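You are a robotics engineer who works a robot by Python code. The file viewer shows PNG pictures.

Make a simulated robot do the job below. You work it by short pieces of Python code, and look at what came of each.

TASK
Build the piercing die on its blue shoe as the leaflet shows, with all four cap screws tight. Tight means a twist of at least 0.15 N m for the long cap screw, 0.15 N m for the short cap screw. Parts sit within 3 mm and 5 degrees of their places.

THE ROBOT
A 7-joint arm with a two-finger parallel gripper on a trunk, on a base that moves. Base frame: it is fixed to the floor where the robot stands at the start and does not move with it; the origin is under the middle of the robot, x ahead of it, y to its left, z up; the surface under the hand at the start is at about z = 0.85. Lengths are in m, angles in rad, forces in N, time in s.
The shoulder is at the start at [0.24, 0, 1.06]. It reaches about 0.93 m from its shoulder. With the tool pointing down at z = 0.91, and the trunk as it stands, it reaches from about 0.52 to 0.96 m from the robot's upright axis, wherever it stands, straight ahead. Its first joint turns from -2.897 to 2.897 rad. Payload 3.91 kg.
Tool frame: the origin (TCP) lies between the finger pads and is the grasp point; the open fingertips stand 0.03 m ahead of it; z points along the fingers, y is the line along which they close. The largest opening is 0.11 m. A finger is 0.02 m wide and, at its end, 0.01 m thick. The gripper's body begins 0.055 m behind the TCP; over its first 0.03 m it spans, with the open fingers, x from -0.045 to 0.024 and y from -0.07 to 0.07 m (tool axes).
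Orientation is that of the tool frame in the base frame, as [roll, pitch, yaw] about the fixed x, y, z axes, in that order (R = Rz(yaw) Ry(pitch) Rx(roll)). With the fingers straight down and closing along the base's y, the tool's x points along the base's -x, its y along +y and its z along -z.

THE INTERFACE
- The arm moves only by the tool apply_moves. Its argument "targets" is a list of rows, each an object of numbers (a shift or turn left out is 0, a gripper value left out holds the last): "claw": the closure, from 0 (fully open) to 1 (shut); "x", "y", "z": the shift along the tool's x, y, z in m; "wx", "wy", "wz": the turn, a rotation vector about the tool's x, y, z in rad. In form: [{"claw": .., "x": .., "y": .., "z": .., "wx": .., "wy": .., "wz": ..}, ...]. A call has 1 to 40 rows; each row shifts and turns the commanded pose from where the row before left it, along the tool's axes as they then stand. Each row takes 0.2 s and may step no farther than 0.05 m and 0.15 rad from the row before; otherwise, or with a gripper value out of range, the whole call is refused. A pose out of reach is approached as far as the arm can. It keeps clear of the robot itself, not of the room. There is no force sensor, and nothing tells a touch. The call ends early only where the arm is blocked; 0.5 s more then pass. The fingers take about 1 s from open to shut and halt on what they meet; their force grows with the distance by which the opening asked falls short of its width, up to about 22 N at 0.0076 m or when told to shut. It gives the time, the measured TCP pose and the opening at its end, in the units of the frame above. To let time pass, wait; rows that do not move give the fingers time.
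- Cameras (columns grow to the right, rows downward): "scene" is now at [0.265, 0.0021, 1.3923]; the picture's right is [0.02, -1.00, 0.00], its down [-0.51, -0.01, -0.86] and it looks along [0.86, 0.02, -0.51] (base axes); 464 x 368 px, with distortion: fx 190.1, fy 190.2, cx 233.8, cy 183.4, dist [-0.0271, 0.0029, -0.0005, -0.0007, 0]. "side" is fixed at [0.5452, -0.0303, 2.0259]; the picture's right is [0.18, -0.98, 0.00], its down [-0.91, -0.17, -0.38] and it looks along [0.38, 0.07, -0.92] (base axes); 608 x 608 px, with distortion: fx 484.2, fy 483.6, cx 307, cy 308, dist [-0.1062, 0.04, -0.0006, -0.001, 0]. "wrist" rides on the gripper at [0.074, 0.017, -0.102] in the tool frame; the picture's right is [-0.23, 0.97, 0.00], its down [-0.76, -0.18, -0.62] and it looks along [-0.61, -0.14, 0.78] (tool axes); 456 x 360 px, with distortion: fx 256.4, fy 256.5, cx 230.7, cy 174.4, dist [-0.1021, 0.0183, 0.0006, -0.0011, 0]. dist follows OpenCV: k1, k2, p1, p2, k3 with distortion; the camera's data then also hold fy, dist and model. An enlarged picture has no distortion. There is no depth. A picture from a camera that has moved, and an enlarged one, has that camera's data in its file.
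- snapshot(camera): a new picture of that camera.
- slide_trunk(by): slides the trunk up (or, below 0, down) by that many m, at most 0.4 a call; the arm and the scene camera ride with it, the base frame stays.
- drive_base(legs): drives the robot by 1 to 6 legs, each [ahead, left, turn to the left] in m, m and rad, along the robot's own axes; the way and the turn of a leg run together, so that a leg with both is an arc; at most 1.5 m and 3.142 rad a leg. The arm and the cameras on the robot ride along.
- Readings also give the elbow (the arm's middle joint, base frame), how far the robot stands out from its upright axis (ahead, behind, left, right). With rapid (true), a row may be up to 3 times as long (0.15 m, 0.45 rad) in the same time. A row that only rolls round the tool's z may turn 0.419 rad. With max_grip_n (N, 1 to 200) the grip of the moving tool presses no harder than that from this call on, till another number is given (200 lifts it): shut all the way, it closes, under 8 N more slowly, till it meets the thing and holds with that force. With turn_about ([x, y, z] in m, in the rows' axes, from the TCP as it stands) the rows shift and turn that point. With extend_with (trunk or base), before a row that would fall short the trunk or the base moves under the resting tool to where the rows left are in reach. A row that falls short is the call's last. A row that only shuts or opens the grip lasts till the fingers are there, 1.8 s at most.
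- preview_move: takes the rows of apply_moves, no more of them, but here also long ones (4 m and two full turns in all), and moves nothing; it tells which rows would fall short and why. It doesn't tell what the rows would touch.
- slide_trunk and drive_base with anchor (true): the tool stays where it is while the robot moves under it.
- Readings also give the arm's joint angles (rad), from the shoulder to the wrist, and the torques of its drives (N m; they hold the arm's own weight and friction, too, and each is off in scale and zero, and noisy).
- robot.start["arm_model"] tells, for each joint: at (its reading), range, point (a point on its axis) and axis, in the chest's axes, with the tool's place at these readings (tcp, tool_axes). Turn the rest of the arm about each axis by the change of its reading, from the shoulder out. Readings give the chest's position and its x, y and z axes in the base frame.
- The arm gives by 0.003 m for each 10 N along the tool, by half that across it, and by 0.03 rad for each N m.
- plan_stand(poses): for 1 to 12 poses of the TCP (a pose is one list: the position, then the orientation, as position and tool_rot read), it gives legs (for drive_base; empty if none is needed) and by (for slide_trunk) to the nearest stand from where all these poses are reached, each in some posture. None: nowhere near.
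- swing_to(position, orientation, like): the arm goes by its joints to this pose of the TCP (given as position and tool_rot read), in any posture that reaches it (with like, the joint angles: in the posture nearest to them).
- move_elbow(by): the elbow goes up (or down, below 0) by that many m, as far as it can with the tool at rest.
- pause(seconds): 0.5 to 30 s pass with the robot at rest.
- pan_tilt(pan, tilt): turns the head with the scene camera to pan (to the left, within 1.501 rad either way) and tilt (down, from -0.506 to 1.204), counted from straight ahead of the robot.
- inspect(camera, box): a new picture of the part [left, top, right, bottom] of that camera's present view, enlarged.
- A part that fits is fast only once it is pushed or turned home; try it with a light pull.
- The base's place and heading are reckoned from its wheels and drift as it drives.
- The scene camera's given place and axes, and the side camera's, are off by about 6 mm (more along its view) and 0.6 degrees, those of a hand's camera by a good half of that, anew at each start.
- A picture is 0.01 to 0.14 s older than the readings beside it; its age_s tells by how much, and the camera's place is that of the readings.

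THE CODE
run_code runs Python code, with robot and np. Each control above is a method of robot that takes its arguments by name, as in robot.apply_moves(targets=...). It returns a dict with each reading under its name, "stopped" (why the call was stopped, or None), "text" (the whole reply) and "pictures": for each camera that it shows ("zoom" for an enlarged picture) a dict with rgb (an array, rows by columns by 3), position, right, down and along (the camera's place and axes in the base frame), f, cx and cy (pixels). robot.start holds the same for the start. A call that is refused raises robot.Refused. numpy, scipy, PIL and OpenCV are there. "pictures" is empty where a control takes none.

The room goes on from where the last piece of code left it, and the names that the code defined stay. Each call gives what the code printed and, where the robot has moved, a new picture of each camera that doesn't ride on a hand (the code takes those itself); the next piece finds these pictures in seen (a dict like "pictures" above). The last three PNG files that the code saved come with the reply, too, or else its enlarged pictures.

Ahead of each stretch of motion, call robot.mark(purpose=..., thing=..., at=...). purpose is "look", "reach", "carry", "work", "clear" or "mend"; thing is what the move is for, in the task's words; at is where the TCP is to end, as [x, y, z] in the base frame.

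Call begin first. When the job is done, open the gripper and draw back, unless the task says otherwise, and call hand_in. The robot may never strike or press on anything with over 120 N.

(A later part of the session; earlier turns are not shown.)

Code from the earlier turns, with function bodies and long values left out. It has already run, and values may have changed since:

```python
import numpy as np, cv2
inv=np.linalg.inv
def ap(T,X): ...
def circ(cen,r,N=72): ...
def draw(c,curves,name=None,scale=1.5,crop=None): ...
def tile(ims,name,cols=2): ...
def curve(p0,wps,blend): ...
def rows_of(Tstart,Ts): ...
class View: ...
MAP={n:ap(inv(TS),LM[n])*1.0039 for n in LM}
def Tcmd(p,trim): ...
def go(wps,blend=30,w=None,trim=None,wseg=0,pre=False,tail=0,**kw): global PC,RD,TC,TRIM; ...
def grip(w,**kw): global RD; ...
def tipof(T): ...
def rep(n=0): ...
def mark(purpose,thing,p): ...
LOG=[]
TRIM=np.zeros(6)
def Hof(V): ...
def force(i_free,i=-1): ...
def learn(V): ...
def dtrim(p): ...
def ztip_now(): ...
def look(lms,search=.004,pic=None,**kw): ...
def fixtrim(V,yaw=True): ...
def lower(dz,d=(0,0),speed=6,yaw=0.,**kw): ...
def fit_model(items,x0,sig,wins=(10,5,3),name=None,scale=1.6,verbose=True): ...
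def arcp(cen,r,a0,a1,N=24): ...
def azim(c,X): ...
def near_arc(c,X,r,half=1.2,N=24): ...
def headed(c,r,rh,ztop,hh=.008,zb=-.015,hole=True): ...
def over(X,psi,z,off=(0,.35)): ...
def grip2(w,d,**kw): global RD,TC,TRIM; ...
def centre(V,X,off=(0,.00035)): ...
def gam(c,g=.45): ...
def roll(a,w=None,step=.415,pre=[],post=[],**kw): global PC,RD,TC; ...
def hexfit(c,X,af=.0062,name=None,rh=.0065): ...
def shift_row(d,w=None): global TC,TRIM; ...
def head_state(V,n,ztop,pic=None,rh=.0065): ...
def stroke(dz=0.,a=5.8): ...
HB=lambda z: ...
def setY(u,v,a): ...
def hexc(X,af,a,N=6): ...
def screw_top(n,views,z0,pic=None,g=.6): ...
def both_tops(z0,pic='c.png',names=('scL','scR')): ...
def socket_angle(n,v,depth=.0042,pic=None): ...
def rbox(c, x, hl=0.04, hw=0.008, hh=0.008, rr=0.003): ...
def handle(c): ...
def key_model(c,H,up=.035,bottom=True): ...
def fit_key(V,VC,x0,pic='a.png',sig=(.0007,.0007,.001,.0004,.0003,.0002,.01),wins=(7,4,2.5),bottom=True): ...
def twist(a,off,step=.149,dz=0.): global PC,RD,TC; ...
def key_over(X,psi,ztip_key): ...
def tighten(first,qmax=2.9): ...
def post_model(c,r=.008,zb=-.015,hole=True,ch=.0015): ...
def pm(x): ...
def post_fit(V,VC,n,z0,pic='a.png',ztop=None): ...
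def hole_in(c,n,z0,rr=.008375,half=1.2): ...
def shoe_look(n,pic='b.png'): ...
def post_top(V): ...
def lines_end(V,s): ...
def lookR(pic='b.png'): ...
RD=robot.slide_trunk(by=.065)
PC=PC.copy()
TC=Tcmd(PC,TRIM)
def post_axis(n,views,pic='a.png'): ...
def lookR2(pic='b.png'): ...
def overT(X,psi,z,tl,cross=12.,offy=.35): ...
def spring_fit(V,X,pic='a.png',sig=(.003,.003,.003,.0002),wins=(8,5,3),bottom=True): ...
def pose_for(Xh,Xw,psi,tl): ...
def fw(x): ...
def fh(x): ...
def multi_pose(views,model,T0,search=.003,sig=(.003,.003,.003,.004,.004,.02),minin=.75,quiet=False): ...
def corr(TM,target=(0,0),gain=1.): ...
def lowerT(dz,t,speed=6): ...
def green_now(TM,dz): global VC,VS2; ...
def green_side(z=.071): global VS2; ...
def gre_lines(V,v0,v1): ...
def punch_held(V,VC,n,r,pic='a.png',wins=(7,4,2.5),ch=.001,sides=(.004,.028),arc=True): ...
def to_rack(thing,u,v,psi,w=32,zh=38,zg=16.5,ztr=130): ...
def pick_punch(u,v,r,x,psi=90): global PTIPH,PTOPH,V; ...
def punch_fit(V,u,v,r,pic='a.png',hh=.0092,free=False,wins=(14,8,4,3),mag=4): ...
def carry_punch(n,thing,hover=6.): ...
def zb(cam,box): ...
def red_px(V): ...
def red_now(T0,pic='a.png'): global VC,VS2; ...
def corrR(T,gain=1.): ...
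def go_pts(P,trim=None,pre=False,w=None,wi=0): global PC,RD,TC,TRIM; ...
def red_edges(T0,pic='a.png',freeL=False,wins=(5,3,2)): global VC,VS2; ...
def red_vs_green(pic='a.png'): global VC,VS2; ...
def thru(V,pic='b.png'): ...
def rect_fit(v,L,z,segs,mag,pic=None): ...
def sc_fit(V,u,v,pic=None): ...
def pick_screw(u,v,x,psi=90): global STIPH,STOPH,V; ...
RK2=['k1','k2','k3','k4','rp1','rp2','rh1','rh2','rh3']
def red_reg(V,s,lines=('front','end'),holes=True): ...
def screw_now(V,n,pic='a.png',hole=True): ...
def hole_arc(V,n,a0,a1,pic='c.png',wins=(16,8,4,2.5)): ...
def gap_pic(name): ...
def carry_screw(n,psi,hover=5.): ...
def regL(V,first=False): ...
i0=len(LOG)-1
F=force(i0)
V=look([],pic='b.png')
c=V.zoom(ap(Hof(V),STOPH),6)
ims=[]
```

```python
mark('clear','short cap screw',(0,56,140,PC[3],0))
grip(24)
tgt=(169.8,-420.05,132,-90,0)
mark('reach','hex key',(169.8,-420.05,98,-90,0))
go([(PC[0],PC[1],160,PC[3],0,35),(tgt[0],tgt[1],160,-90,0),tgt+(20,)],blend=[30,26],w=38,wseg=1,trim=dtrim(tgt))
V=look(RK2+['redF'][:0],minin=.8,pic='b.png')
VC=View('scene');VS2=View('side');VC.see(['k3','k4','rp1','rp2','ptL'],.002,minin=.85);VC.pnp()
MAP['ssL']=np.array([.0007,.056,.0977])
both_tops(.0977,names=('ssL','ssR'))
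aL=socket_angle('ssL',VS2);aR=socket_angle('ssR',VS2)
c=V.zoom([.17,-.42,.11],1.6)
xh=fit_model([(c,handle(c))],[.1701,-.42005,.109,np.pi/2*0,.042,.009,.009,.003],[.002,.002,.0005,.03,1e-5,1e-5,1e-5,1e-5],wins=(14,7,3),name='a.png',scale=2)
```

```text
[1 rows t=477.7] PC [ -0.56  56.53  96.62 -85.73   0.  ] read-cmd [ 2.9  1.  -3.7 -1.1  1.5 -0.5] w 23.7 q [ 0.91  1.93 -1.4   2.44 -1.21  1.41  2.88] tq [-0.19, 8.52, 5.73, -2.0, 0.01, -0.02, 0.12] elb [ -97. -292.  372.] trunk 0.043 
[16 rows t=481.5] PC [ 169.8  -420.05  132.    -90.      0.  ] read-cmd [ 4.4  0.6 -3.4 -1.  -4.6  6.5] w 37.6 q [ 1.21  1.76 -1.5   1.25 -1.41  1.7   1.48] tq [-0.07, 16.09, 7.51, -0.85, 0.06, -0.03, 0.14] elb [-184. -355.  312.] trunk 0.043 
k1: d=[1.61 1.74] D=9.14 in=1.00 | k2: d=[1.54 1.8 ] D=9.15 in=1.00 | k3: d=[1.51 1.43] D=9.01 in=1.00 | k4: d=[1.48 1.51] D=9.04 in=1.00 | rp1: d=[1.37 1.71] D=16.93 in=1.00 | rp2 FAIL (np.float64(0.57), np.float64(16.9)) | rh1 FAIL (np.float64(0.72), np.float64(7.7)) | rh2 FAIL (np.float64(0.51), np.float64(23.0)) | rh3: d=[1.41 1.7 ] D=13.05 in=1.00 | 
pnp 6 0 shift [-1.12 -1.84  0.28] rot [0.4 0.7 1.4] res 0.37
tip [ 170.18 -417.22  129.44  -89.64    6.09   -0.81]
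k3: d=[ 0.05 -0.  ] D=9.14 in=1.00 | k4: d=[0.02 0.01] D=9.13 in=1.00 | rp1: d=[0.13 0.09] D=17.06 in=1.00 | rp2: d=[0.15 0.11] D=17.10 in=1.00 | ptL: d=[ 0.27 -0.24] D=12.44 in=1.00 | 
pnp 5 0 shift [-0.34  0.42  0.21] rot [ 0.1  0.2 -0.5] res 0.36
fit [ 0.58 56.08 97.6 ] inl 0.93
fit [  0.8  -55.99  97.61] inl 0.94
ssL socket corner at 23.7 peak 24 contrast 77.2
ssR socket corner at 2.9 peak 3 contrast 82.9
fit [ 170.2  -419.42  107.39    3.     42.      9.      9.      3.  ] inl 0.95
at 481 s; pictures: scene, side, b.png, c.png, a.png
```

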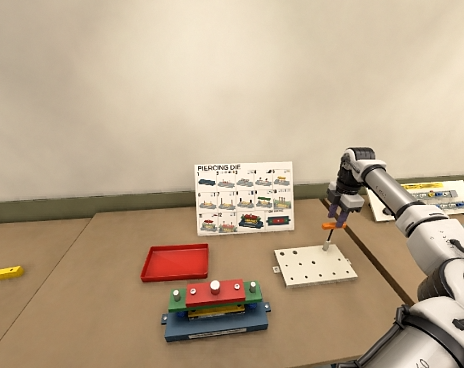

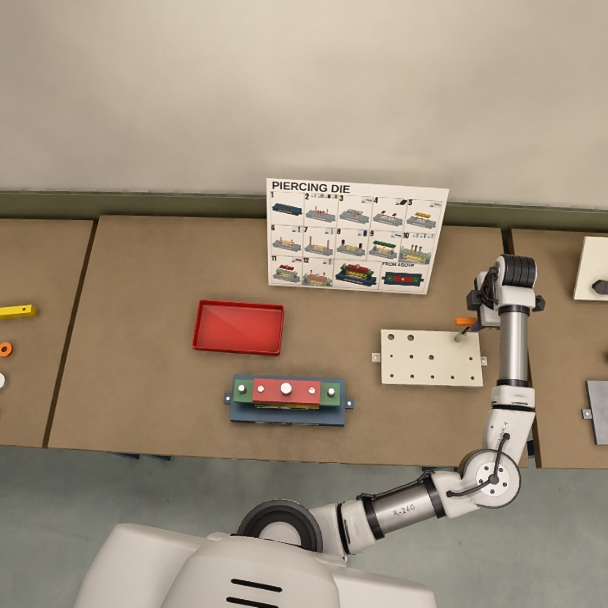

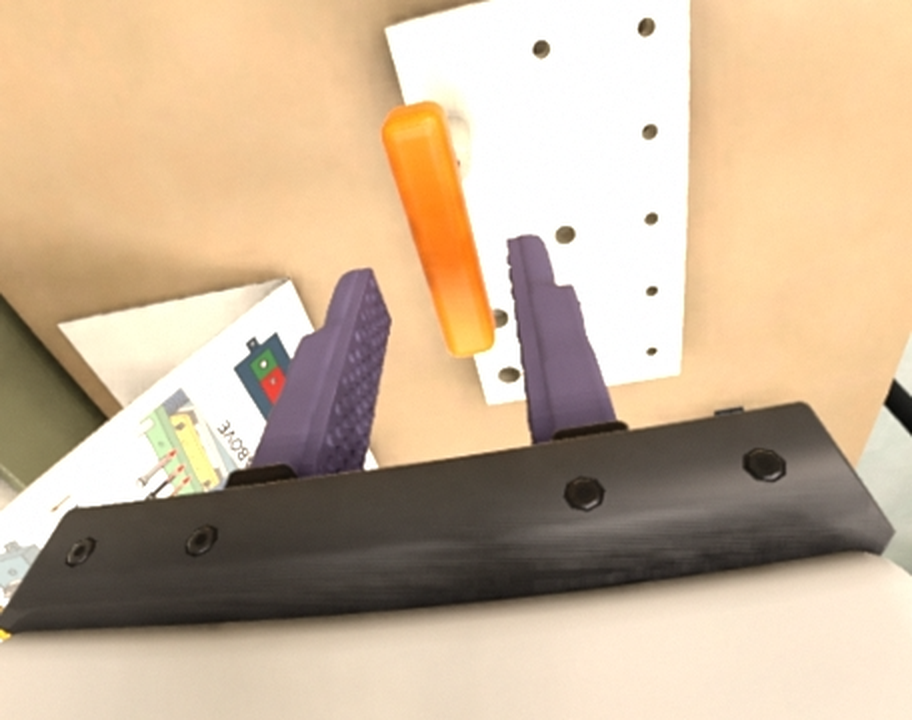

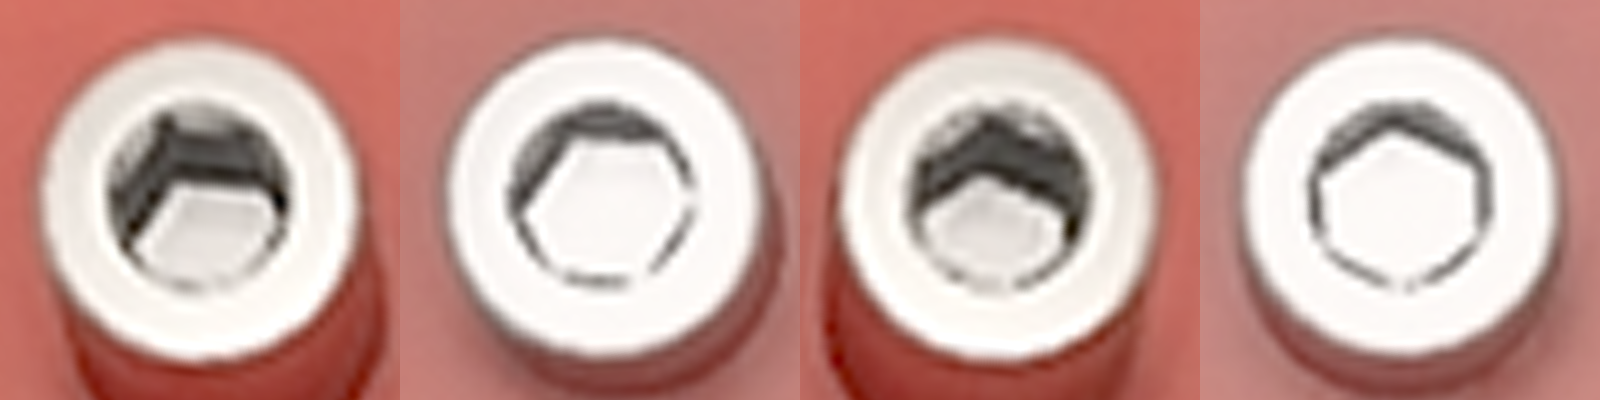

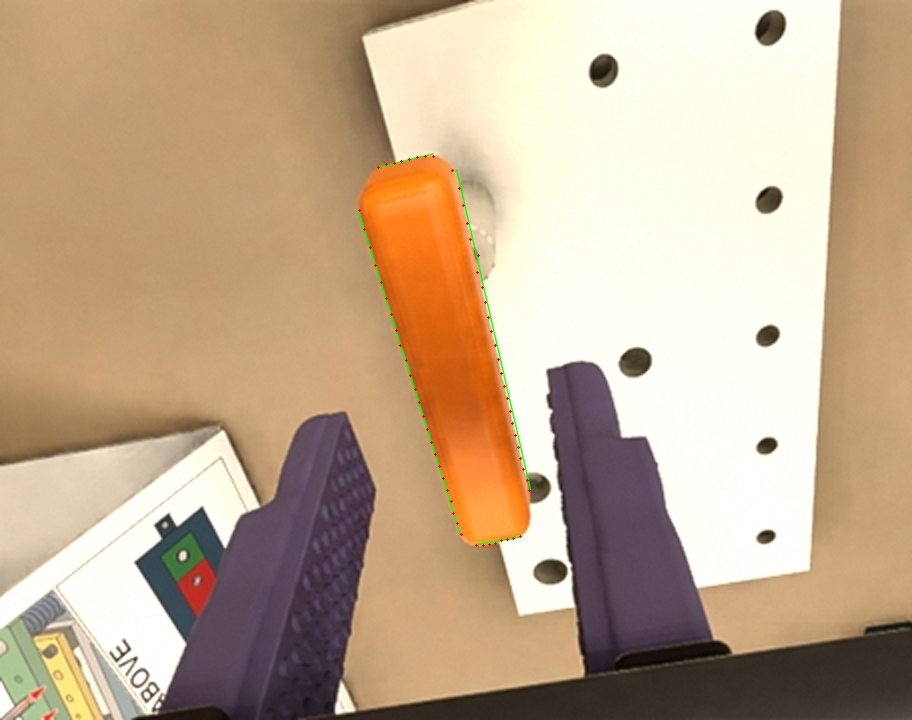

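```python
learn(V)
go([over((170.2,-419.9),-90,98)+(12,)],trim=fixtrim(V),early=True)
V=look(RK2,minin=.8,quiet=True)
c=V.zoom([.17,-.42,.11],1.3)
xh=fit_model([(c,handle(c))],[.1701,-.42005,.1085,0,.042,.009,.009,.003],[.002,.002,.0005,.03,1e-5,1e-5,1e-5,1e-5],wins=(14,7,3),name='a.png',scale=2)
d=centre(V,[xh[0],-.42,.108]);print(d*1000);assert np.linalg.norm(d)<.003
grip2(0,d)
V=look(RK2,minin=.8,quiet=True,pic='b.png')
KEYPICK2=(PC.copy(),TRIM.copy(),V.tool())
print('tip in hand',ap(inv(Hof(V)),[.1703,-.42,-.031])*1000)
```

```text
[4 rows t=482.7] PC [ 169.85 -419.9    98.    -90.      0.  ] read-cmd [ 5.3 -0.  -2.6 -2.  -2.6  3.7] w 37.6 q [ 1.22  1.72 -1.53  1.27 -1.44  1.65  1.49] tq [0.25, 15.91, 7.7, -0.65, 0.11, 0.01, 0.15] elb [-186. -354.  297.] trunk 0.043 
pnp 5 0 shift [-1.27 -0.38  0.26] rot [-0.5  0.8  0.5] res 0.27
tip [ 170.73 -421.07   98.73  -90.15    6.38   -0.8 ]
fit [ 170.28 -419.21  107.32    5.25   42.      9.      9.      3.  ] inl 0.94
[-0.8012  1.0729  0.    ]
[2 rows t=483.3] PC [ 169.85 -419.9    98.    -90.      0.  ] read-cmd [ 4.1  1.2 -1.8 -2.  -2.6  3.7] w 17.6 q [ 1.22  1.72 -1.53  1.28 -1.44  1.65  1.5 ] tq [-0.32, 15.88, 7.56, -1.18, 0.1, 0.06, 0.02] elb [-186. -358.  298.] trunk 0.043 
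pnp 7 0 shift [-1.42 -0.63  0.01] rot [0.  1.6 0.6] res 0.58
tip [ 169.8  -419.47   98.78  -90.13    6.1    -0.73]
tip in hand [   0.4326   -0.2929 -129.7816]
at 483 s; pictures: scene, side, a.png, b.png
```

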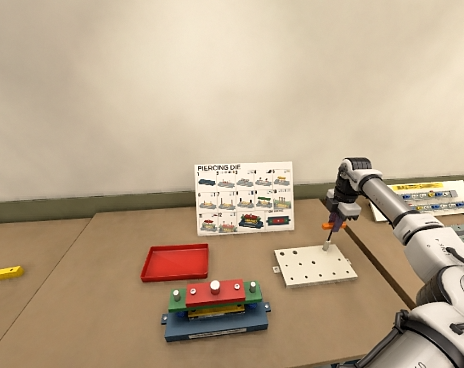

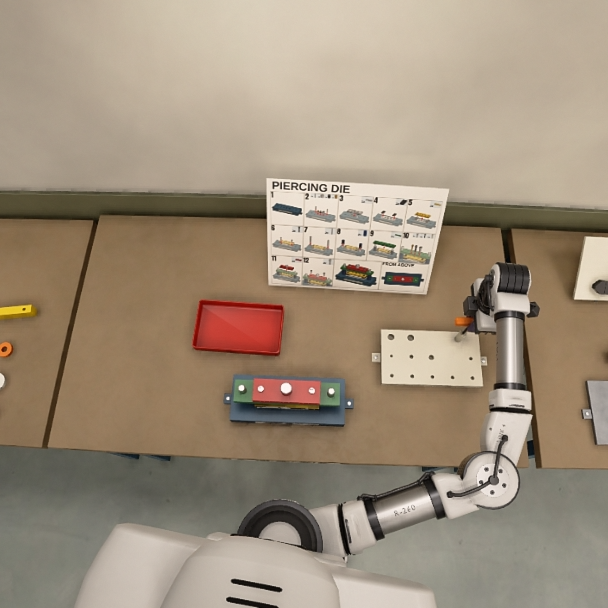

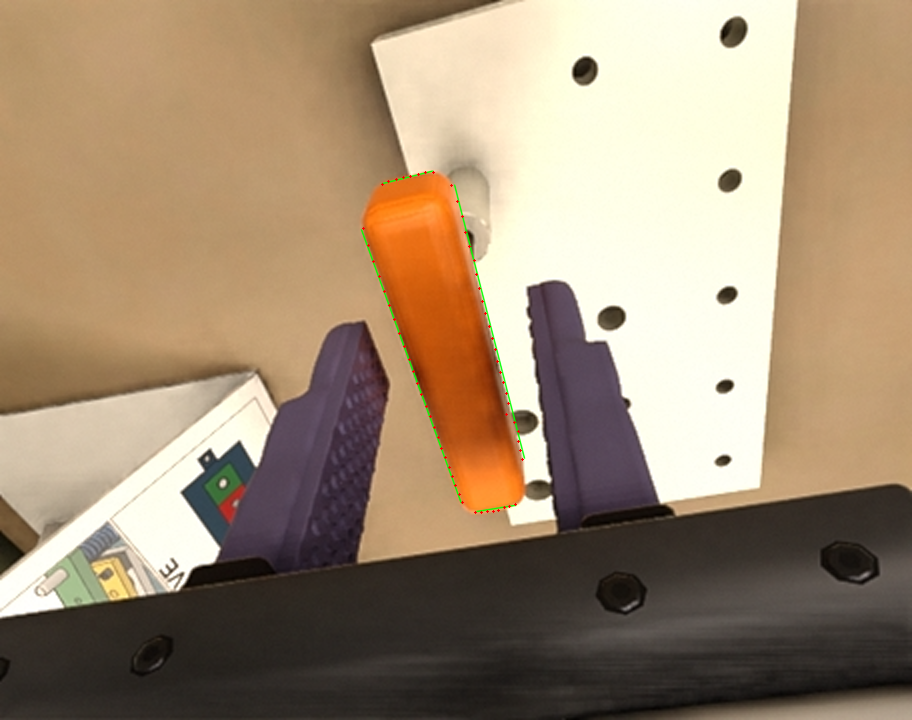

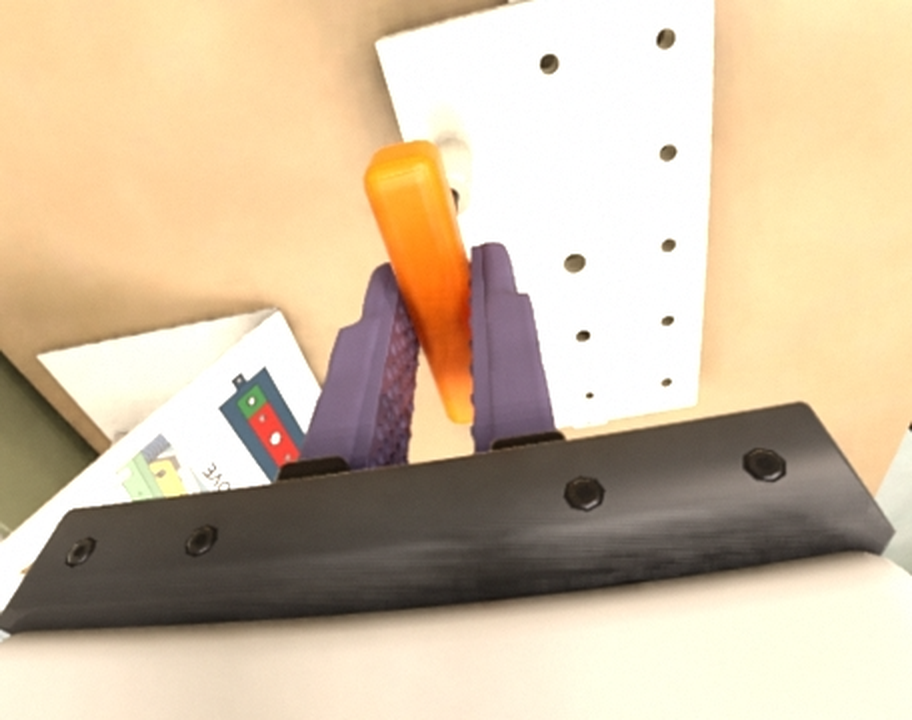

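```python
xkey=np.array([.0003,.0001,-.1297,-.0003,.0002,.0058,0.])
tgt=key_over(MAP['ssR'],93,97.6+5.5);p0=PC.copy()
mark('carry','hex key',key_over(MAP['ssR'],93,92.6))
wps=[(p0[0],p0[1],168,-90,0,16),(p0[0],p0[1],225,-90,0),(tgt[0]+8,tgt[1]-18,272,84,0),tgt+(18,)]
print(np.round(curve(PC,wps,[3,45,26])[0]).tolist());print(go(wps,blend=[3,45,26],pre=True))
```

```text
[[170.0, -420.0, 110.0, -90.0, 0.0], [170.0, -420.0, 125.0, -90.0, 0.0], [170.0, -420.0, 141.0, -90.0, 0.0], [170.0, -420.0, 157.0, -90.0, 0.0], [170.0, -420.0, 171.0, -90.0, 0.0], [170.0, -420.0, 192.0, -90.0, 0.0], [168.0, -416.0, 216.0, -88.0, 0.0], [164.0, -407.0, 224.0, -83.0, 0.0], [160.0, -398.0, 228.0, -79.0, 0.0], [155.0, -388.0, 229.0, -74.0, 0.0], [148.0, -372.0, 231.0, -66.0, 0.0], [140.0, -356.0, 234.0, -58.0, 0.0], [132.0, -340.0, 236.0, -50.0, 0.0], [125.0, -323.0, 238.0, -41.0, 0.0], [117.0, -307.0, 240.0, -33.0, 0.0], [110.0, -291.0, 243.0, -25.0, 0.0], [102.0, -274.0, 245.0, -17.0, 0.0], [94.0, -258.0, 247.0, -8.0, 0.0], [87.0, -242.0, 249.0, -0.0, 0.0], [79.0, -225.0, 251.0, 8.0, 0.0], [72.0, -209.0, 254.0, 16.0, 0.0], [64.0, -193.0, 256.0, 24.0, 0.0], [56.0, -176.0, 258.0, 33.0, 0.0], [49.0, -160.0, 260.0, 41.0, 0.0], [41.0, -144.0, 263.0, 49.0, 0.0], [34.0, -128.0, 265.0, 57.0, 0.0], [26.0, -111.0, 267.0, 65.0, 0.0], [20.0, -99.0, 269.0, 72.0, 0.0], [17.0, -91.0, 269.0, 76.0, 0.0], [13.0, -83.0, 268.0, 80.0, 0.0], [9.0, -75.0, 264.0, 84.0, 0.0], [6.0, -67.0, 255.0, 88.0, 0.0], [3.0, -60.0, 242.0, 91.0, 0.0], [1.0, -56.0, 233.0, 93.0, 0.0]]
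(34, 'every row is in reach')
at 483 s; pictures: scene, side
```

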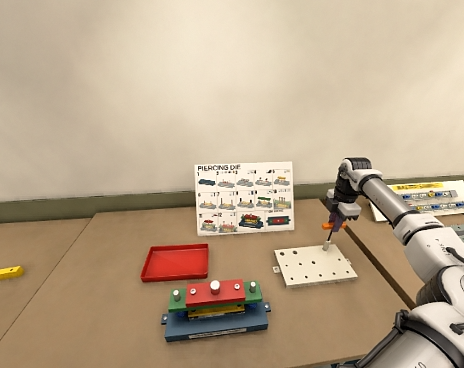

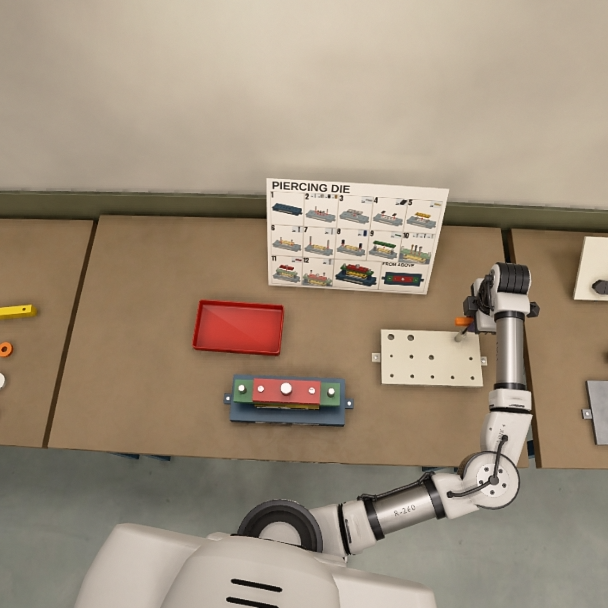

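```python
go(wps,blend=[3,45,26])
V=look(['k3','k4','rp1','rp2','rh1'],minin=.8,pic='b.png')
VC=View('scene');VC.see(['k3','k4','rp1','rp2','ptL'],.002,minin=.85);VC.pnp()
X=MAP['ssR'];tile([draw(gam(v.zoom(X+[0,0,.01],6),.6),[circ(X,.0065),ap(Hof(V),xkey[:3])],scale=1.6) for v in(V,VC)],'a.png')
```

```text
[34 rows t=490.4] PC [  0.92 -56.28 232.8   93.     0.  ] read-cmd [ 2.2  0.5 -4.4 -3.  -0.6  2.7] w 17.0 q [ 1.24  1.89 -0.99  2.26 -0.95  1.78 -0.58] tq [0.48, 8.63, 5.87, -3.3, 0.13, -0.04, 0.14] elb [-203. -341.  372.] trunk 0.043 
k3: d=[-0.63  0.26] D=8.93 in=1.00 | k4: d=[-0.65  0.37] D=8.89 in=1.00 | rp1: d=[-0.81  0.54] D=16.93 in=1.00 | rp2: d=[-0.85  0.73] D=16.87 in=1.00 | rh1: d=[-0.78  0.4 ] D=6.95 in=1.00 | 
pnp 5 0 shift [0.37 0.24 0.29] rot [-0.2  0.5  1.6] res 0.39
tip [  0.41 -55.79 231.72  92.75  -0.62  -4.19]
k3: d=[-0.1   0.08] D=9.15 in=1.00 | k4: d=[-0.1   0.07] D=9.12 in=1.00 | rp1: d=[-0.03  0.16] D=17.09 in=1.00 | rp2: d=[-0.    0.17] D=17.12 in=1.00 | ptL: d=[ 0.19 -0.22] D=12.43 in=1.00 | 
pnp 5 0 shift [-0.32  0.39  0.25] rot [ 0.2  0.2 -0.5] res 0.36
at 490 s; pictures: scene, side, b.png, a.png
```

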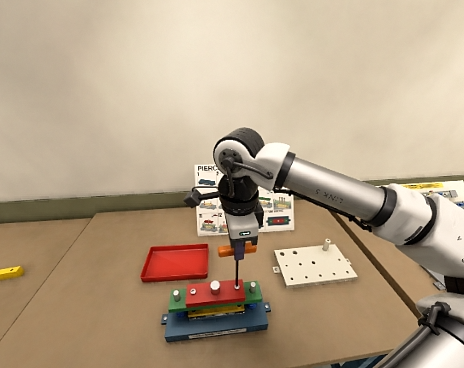

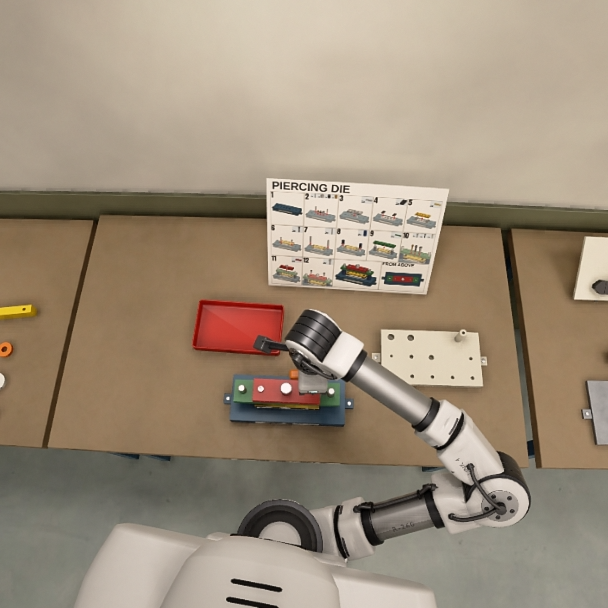

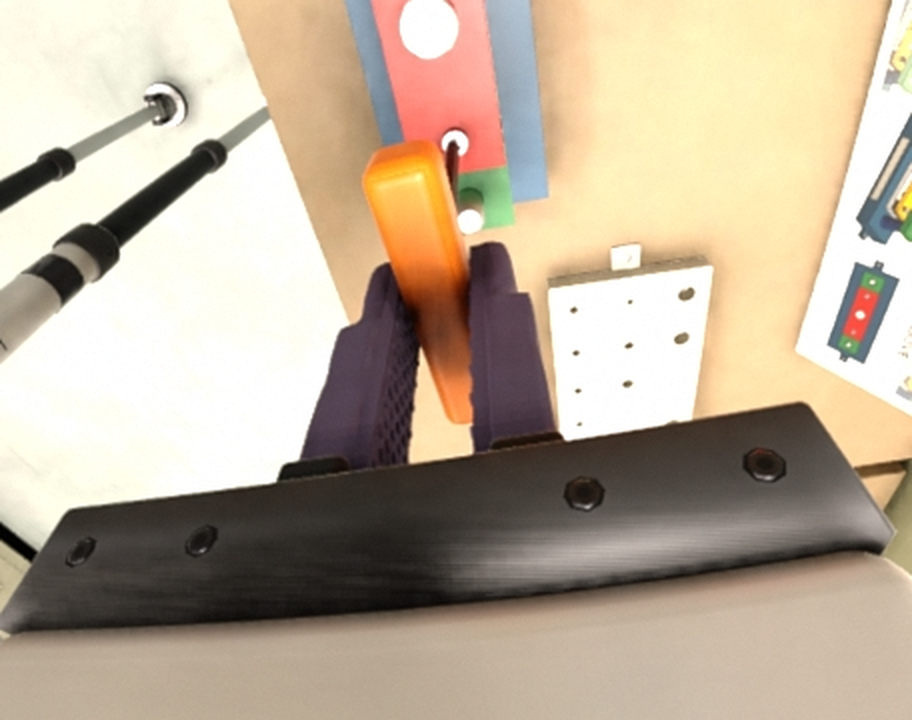

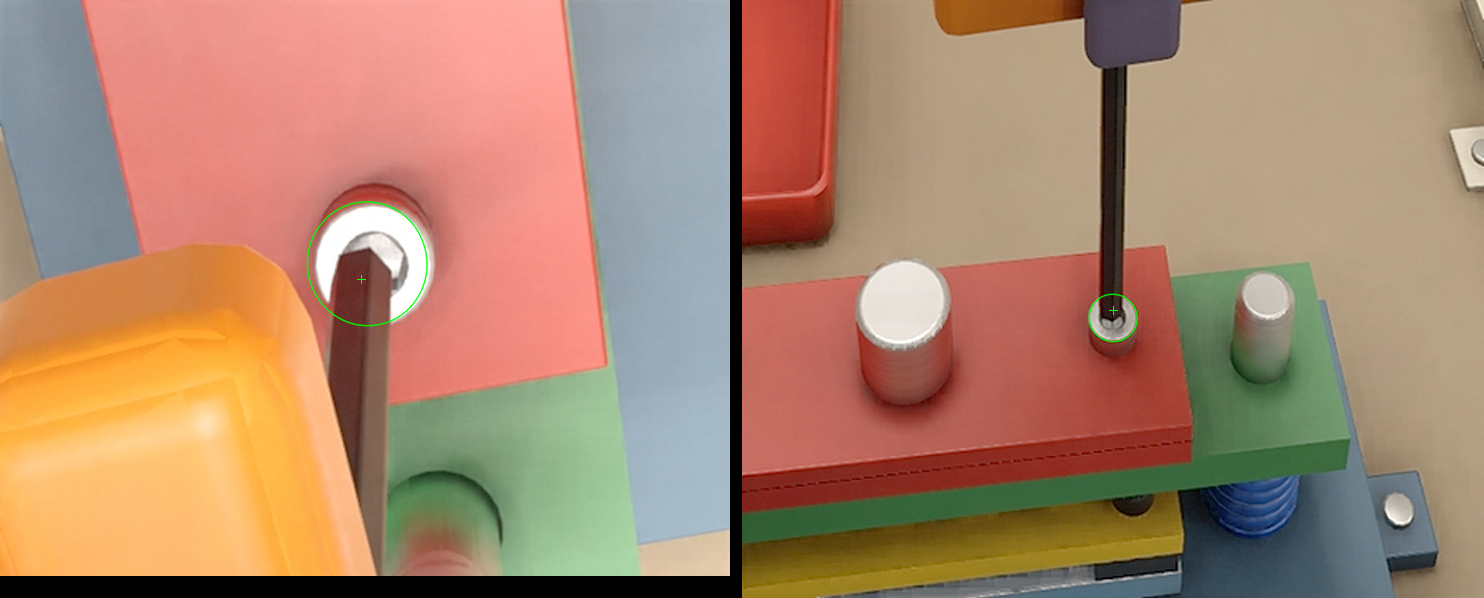

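```python
def reg_head(V,n,pic='c.png',wins=(10,5,3)):
    X=MAP[n];c=gam(V.zoom(X,6),.6);a=azim(c,X)
    fun=lambda x:[near_arc(c,[x[0],x[1],X[2]-.008],.0065,1.25),arcp([x[0],x[1],X[2]-.0005],.0065,a-2.2,a-1.3,8),arcp([x[0],x[1],X[2]-.0005],.0065,a+1.3,a+2.0,8)]
    x=fit_model([(c,fun)],X[:2],[.002,.002],wins=wins,name=pic,scale=1.6)
    V.obs[n]=(c.nrm([x[0],x[1],X[2]]),.0002);print(V.kind,'head seen at',np.round((x-X[:2])*1000,2));V.pnp()
reg_head(V,'ssR');reg_head(VC,'ssR',pic=None,wins=(4,2.5,2));print(tipof(V.tool()))
xkey=fit_key(V,VC,xkey);print((ap(Hof(V),xkey[:3])-MAP['ssR'])*1000)
```

```text
fit [  1.47 -56.36] inl 0.9
wrist head seen at [ 0.66 -0.37]
pnp 6 0 shift [-0.86  0.92  0.26] rot [-1.   2.9  1.9] res 0.67
fit [  0.97 -55.84] inl 1.0
scene head seen at [0.17 0.14]
pnp 6 0 shift [-0.76 -0.08  0.22] rot [ 0.7 -0.4 -0.1] res 0.48
[ -0.4785 -55.2819 231.7488  92.8212   1.2254  -5.317 ]
fit [   0.59   -0.13 -129.52   -0.28    0.18    5.32    1.28] inl 0.98
key tip [ -0.2167 -55.3762 102.2292]
[-1.019   0.6112  4.6241]
at 490 s; pictures: c.png, a.png
```

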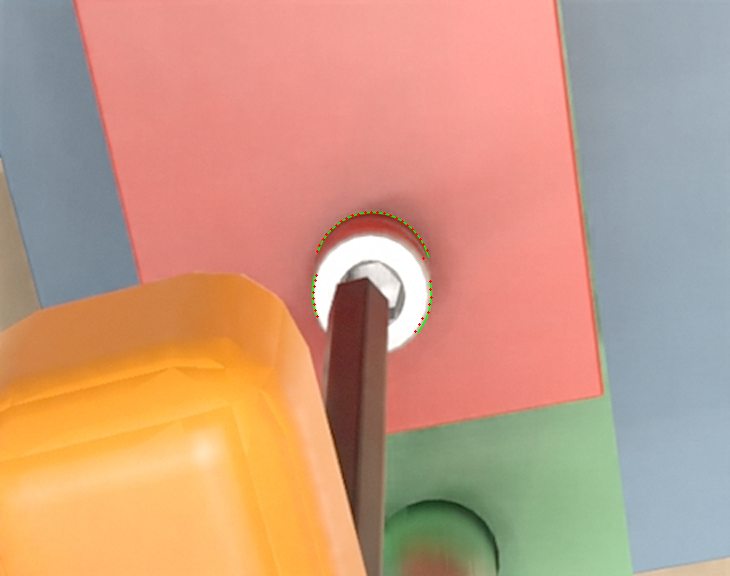

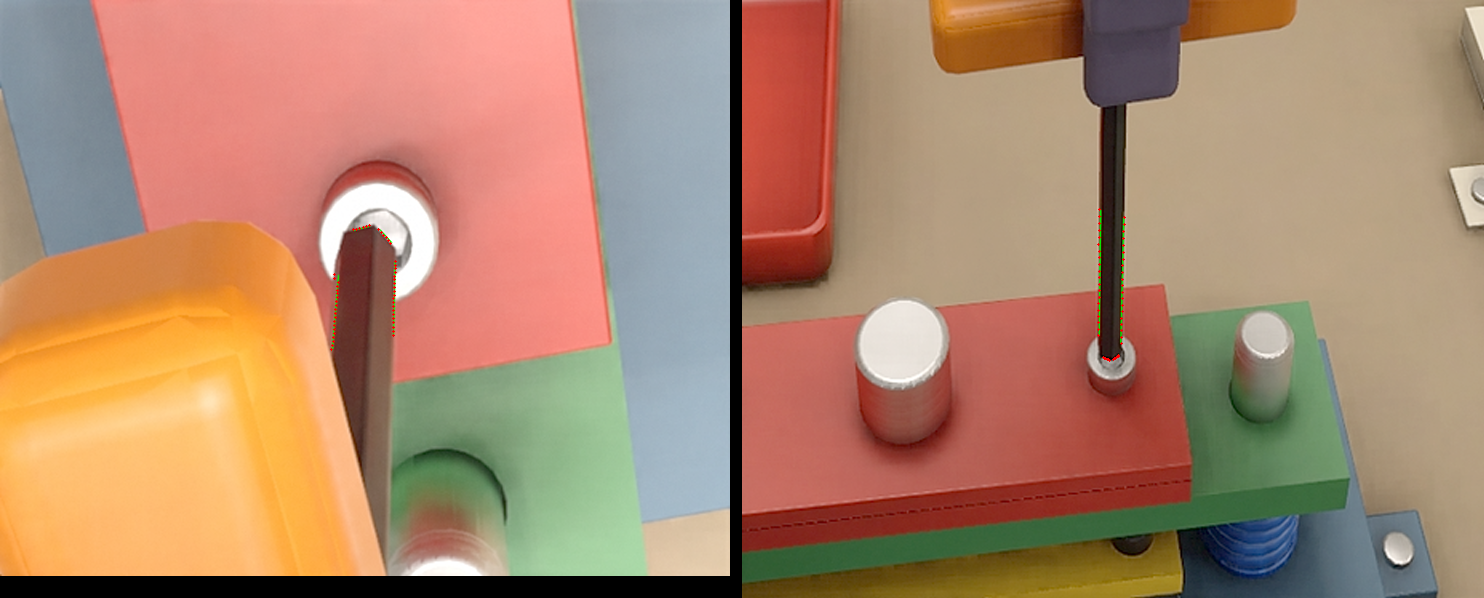

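```python
import inspect as _i
mark('carry','hex key',PC-np.array([0,0,8,0,0]))
lower(3.4,d=(.001,-.0006))
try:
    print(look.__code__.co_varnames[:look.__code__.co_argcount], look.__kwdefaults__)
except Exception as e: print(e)
print([k for k in MAP.keys()])
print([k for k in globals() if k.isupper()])
```

```text
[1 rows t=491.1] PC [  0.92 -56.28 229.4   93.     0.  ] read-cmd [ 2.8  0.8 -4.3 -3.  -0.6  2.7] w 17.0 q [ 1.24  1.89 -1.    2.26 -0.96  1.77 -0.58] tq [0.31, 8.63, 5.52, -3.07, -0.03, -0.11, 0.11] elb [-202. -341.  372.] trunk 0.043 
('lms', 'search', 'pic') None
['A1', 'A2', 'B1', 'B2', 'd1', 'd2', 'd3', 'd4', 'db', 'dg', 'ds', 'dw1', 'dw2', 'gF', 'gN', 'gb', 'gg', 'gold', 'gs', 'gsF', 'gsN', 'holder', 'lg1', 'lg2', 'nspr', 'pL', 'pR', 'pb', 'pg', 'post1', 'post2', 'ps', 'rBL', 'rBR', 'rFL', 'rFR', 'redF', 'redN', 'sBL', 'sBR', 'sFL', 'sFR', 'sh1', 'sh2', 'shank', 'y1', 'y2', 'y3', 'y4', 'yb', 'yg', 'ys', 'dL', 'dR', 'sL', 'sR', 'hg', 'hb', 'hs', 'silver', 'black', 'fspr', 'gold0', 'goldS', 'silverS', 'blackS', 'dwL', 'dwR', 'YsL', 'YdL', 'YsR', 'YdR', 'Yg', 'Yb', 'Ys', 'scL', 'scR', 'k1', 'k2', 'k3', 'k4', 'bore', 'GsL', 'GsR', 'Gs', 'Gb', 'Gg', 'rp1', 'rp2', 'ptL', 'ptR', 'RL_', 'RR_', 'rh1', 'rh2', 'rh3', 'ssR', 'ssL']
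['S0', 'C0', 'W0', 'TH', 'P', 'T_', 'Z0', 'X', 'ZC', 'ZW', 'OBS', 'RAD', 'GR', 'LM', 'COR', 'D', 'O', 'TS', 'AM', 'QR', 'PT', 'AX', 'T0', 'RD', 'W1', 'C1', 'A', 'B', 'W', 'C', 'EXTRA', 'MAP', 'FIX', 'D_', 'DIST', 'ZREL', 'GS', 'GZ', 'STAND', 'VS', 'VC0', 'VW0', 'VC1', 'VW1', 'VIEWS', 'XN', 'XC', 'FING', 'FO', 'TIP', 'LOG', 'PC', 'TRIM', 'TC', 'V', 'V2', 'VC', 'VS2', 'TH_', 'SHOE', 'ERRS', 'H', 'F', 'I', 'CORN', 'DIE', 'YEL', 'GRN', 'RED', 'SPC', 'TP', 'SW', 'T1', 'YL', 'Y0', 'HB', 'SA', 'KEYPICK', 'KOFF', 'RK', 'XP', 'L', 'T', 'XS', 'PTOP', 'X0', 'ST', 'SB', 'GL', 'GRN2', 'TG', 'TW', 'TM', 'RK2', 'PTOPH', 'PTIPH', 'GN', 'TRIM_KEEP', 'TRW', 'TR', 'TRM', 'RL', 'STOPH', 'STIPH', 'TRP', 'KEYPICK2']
at 491 s; pictures: scene, side
```

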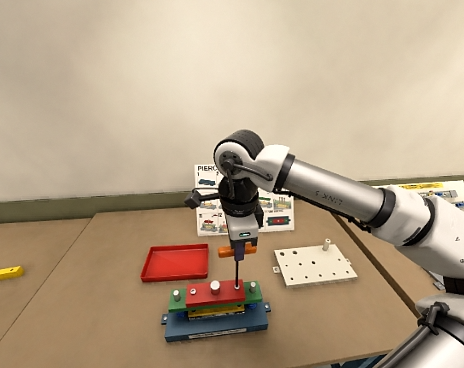

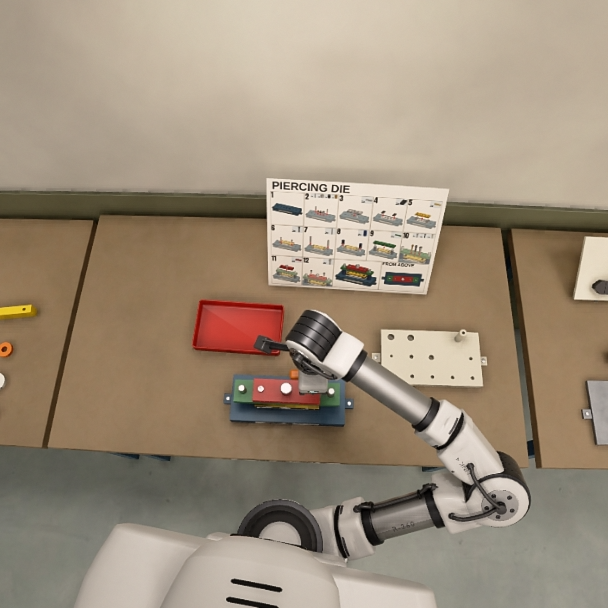

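```python
def keycheck(n,lmw=('k3','k4','rp1','rp2','rh1'),lmc=('k3','k4','rp1','rp2','ptL'),bottom=True):
    global V,VC,xkey
    V=look(list(lmw),.002,None,minin=.85)
    reg_head(V,n,'c.png')
    VC=View('scene');VC.see(list(lmc),.002,minin=.85);VC.pnp();reg_head(VC,n,'b.png')
    x=fit_key(V,VC,xkey,bottom=bottom)
    tip=ap(Hof(V),x[:3]);print('tip-top',np.round((tip-MAP[n])*1000,2),'x',np.round(x*1000,2))
    return x
x=keycheck('ssR')
```

```text
k3: d=[-0.73  0.36] D=8.91 in=1.00 | k4: d=[-0.86  0.43] D=8.87 in=1.00 | rp1: d=[-0.9   0.28] D=16.91 in=1.00 | rp2: d=[-1.05  0.45] D=16.87 in=1.00 | rh1: d=[-0.87  0.32] D=6.91 in=1.00 | 
pnp 5 0 shift [0.33 0.15 0.46] rot [-0.3  0.9 -0.4] res 0.31
tip [  1.18 -55.86 228.22  92.64  -0.26  -3.14]
fit [  1.51 -56.22] inl 0.85
wrist head seen at [ 0.71 -0.23]
pnp 6 0 shift [-1.02  0.6   0.4 ] rot [-0.7  3.5 -0.2] res 0.54
k3: d=[-0.13  0.07] D=9.14 in=1.00 | k4: d=[-0.12  0.06] D=9.12 in=1.00 | rp1: d=[-0.04  0.14] D=17.09 in=1.00 | rp2: d=[-0.03  0.16] D=17.12 in=1.00 | ptL: d=[ 0.18 -0.24] D=12.46 in=1.00 | 
pnp 5 0 shift [-0.32  0.41  0.26] rot [ 0.2  0.2 -0.6] res 0.37
fit [  5.45 -56.73] inl 0.68
scene head seen at [ 4.65 -0.74]
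pnp 6 0 shift [-1.46  0.95 -0.87] rot [ 2.4  0.9 -0.4] res 12.45
fit [   1.03   -0.01 -129.79   -0.25    0.18    5.73    0.85] inl 0.82
key tip [  0.4035 -55.034   98.3811]
tip-top [-0.4   0.95  0.78] x [   1.03   -0.01 -129.79   -0.25    0.18    5.73    0.85]
at 491 s; pictures: c.png, b.png, a.png
```

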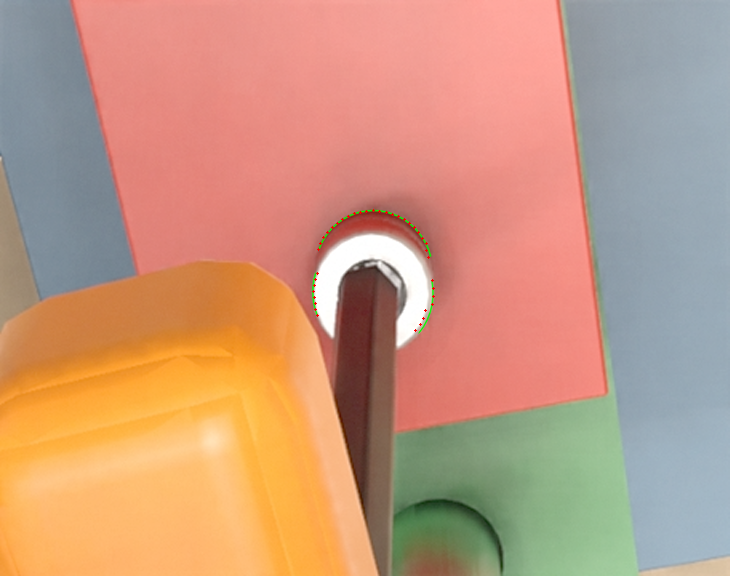

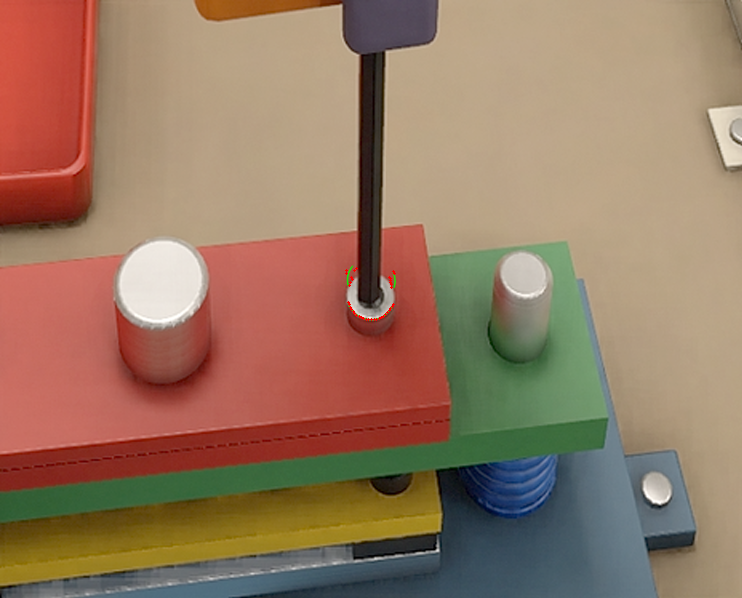

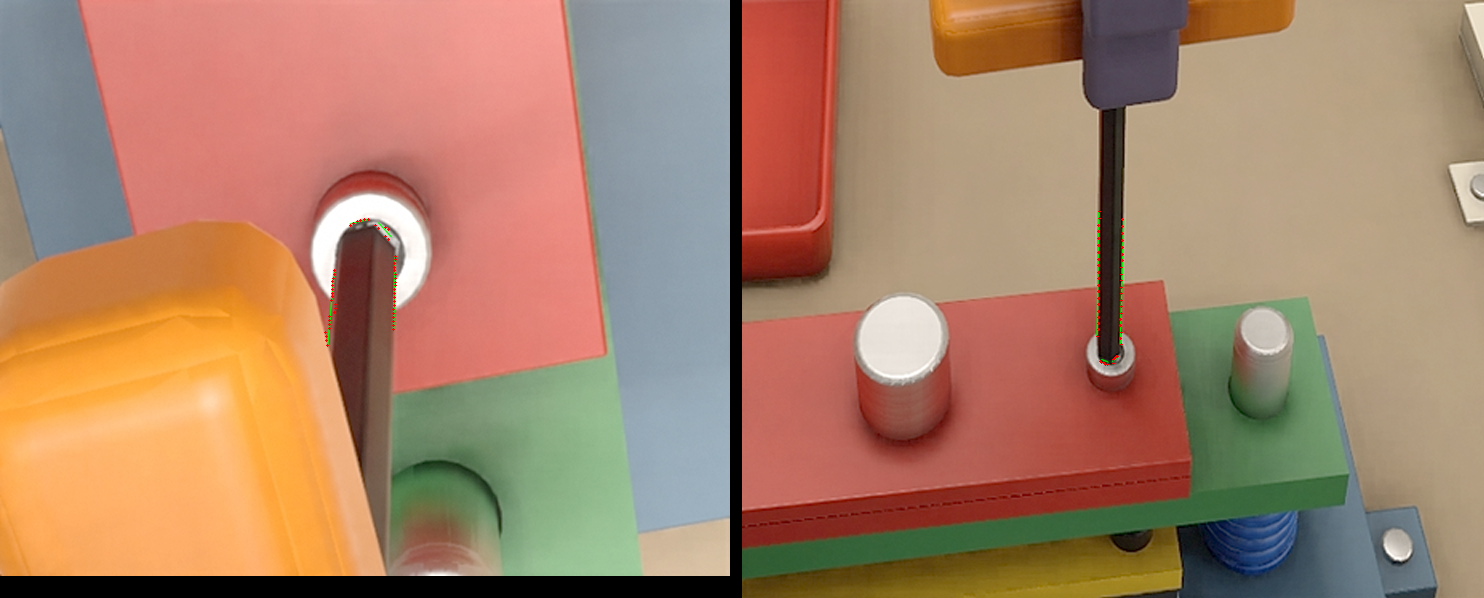

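```python
def keycheck(n,lmw=('k3','k4','rp1','rp2','rh1'),lmc=('k3','k4','rp1','rp2','ptL'),bottom=True,regc=True):
    global V,VC,xkey
    V=look(list(lmw),.002,None,minin=.85)
    reg_head(V,n,'c.png')
    VC=View('scene');VC.see(list(lmc),.002,minin=.85);VC.pnp()
    if regc: reg_head(VC,n,'b.png',wins=(4,3,2))
    x=fit_key(V,VC,xkey,bottom=bottom)
    tip=ap(Hof(V),x[:3]);print('tip-top',np.round((tip-MAP[n])*1000,2),'x',np.round(x*1000,2))
    return x
x=keycheck('ssR')
```

```text
k3: d=[-0.72  0.34] D=8.96 in=1.00 | k4: d=[-0.86  0.43] D=8.91 in=1.00 | rp1: d=[-0.9   0.29] D=16.90 in=1.00 | rp2: d=[-1.05  0.45] D=16.86 in=1.00 | rh1: d=[-0.87  0.32] D=6.95 in=1.00 | 
pnp 5 0 shift [0.32 0.16 0.45] rot [-0.3  0.9 -0.3] res 0.31
tip [  1.17 -55.85 228.21  92.64  -0.22  -3.16]
fit [  1.51 -56.21] inl 0.85
wrist head seen at [ 0.71 -0.22]
pnp 6 0 shift [-1.03  0.59  0.39] rot [-0.7  3.6 -0.2] res 0.52
k3: d=[-0.13  0.07] D=9.14 in=1.00 | k4: d=[-0.12  0.06] D=9.12 in=1.00 | rp1: d=[-0.04  0.14] D=17.09 in=1.00 | rp2: d=[-0.03  0.16] D=17.12 in=1.00 | ptL: d=[ 0.18 -0.24] D=12.46 in=1.00 | 
pnp 5 0 shift [-0.32  0.41  0.26] rot [ 0.2  0.2 -0.6] res 0.37
fit [  0.91 -55.92] inl 1.0
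scene head seen at [0.11 0.06]
pnp 6 0 shift [-0.59  0.19  0.2 ] rot [ 0.5 -0.1 -0.3] res 0.4
fit [   0.82    0.06 -130.44   -0.22    0.18    5.75    0.85] inl 0.84
key tip [  0.3478 -55.2479  97.7282]
tip-top [-0.45  0.74  0.12] x [   0.82    0.06 -130.44   -0.22    0.18    5.75    0.85]
at 491 s; pictures: c.png, b.png, a.png
```

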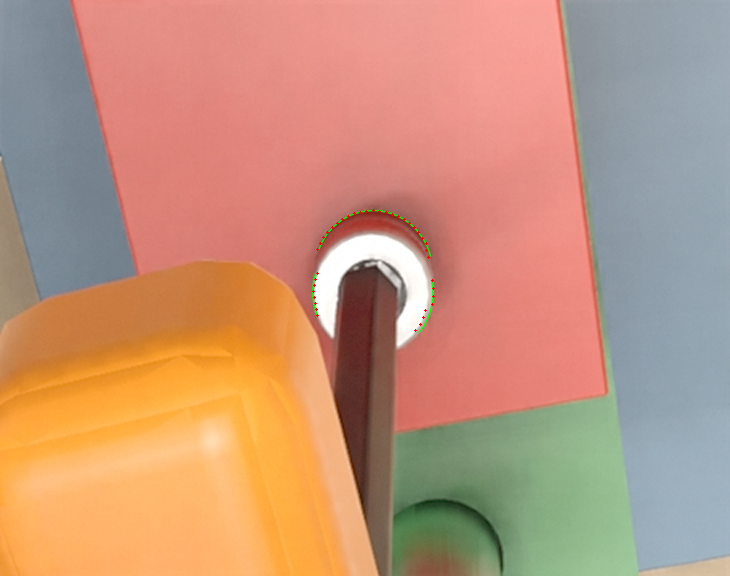

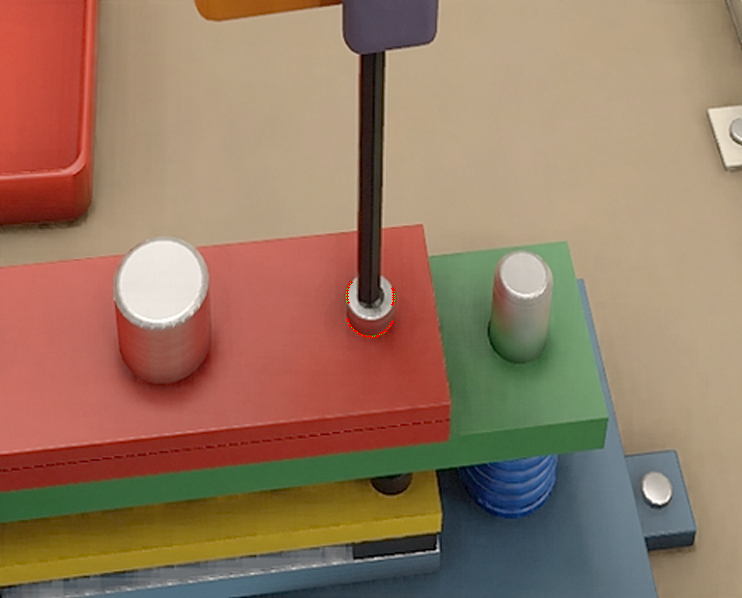

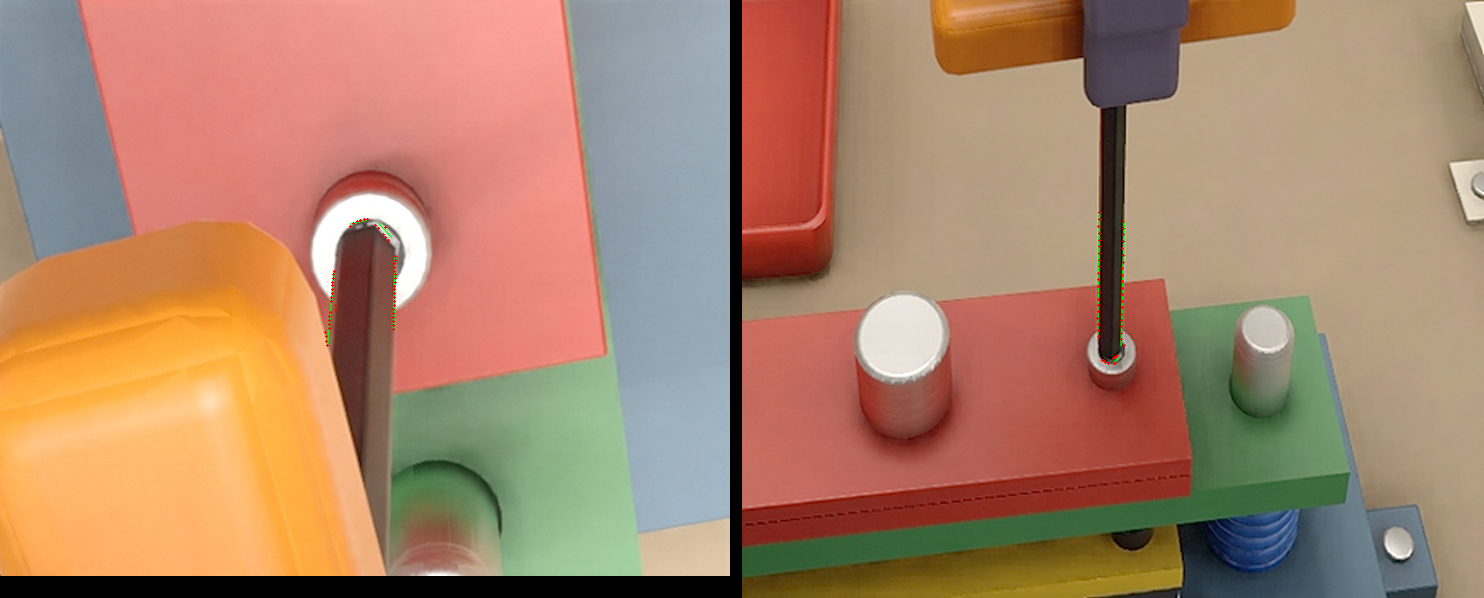

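```python
ifree=len(LOG)-1
mark('work','hex key into the right short cap screw',PC-np.array([0,0,6,0,0]))
t=TRIM+np.r_[.0004,-.0007,0,0,0,0]
p=PC.copy();Ts=[Tcmd(p,t)]
for dz in (1.,2.,3.):
    p=PC.copy();p[2]-=dz;Ts.append(Tcmd(p,t))
RD=robot.apply_moves(targets=rows_of(TC,Ts));TC=Ts[-1];TRIM=t;PC=p;rep(4)
print(force(ifree))
x=keycheck('ssR',bottom=False)
```

```text
[4 rows t=492.2] PC [  0.92 -56.28 226.4   93.     0.  ] read-cmd [ 3.4 -0.5 -4.6 -1.  -0.5  2.7] w 17.0 q [ 1.24  1.88 -1.01  2.27 -0.96  1.77 -0.58] tq [0.03, 8.99, 5.58, -3.14, -0.03, -0.06, 0.11] elb [-199. -342.  371.] trunk 0.043 
[-0.01 -0.14 -0.55  0.06 -0.02 -0.  ]
k3: d=[-2.53 -0.82] D=8.96 in=1.00 | k4: d=[-2.57 -0.9 ] D=8.95 in=1.00 | rp1: d=[-2.53 -0.66] D=16.92 in=1.00 | rp2: d=[-2.57 -0.64] D=16.88 in=1.00 | rh1: d=[-2.6  -0.73] D=6.99 in=1.00 | 
pnp 5 0 shift [ 2.1   0.55 -0.24] rot [0.5 1.  1. ] res 0.3
tip [  1.81 -56.5  223.97  92.67  -1.11  -3.81]
fit [  1.52 -56.21] inl 0.92
wrist head seen at [ 0.71 -0.23]
pnp 6 0 shift [ 0.74  0.99 -0.34] rot [0.  3.7 1.1] res 0.63
k3: d=[-0.04  0.06] D=9.14 in=1.00 | k4: d=[-0.03  0.06] D=9.13 in=1.00 | rp1: d=[0.05 0.15] D=17.09 in=1.00 | rp2: d=[0.06 0.16] D=17.11 in=1.00 | ptL: d=[ 0.27 -0.23] D=12.45 in=1.00 | 
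pnp 5 0 shift [-0.38  0.41  0.24] rot [ 0.2  0.2 -0.6] res 0.37
fit [  0.97 -55.86] inl 1.0
scene head seen at [0.17 0.13]
pnp 6 0 shift [-0.82 -0.03  0.19] rot [ 0.7 -0.3 -0.1] res 0.48
fit [   0.86    0.04 -129.52   -0.24    0.18    5.73    0.71] inl 0.82
key tip [  0.8865 -55.9445  94.3744]
tip-top [ 0.08  0.04 -3.23] x [   0.86    0.04 -129.52   -0.24    0.18    5.73    0.71]
at 492 s; pictures: scene, side, c.png, b.png, a.png
```

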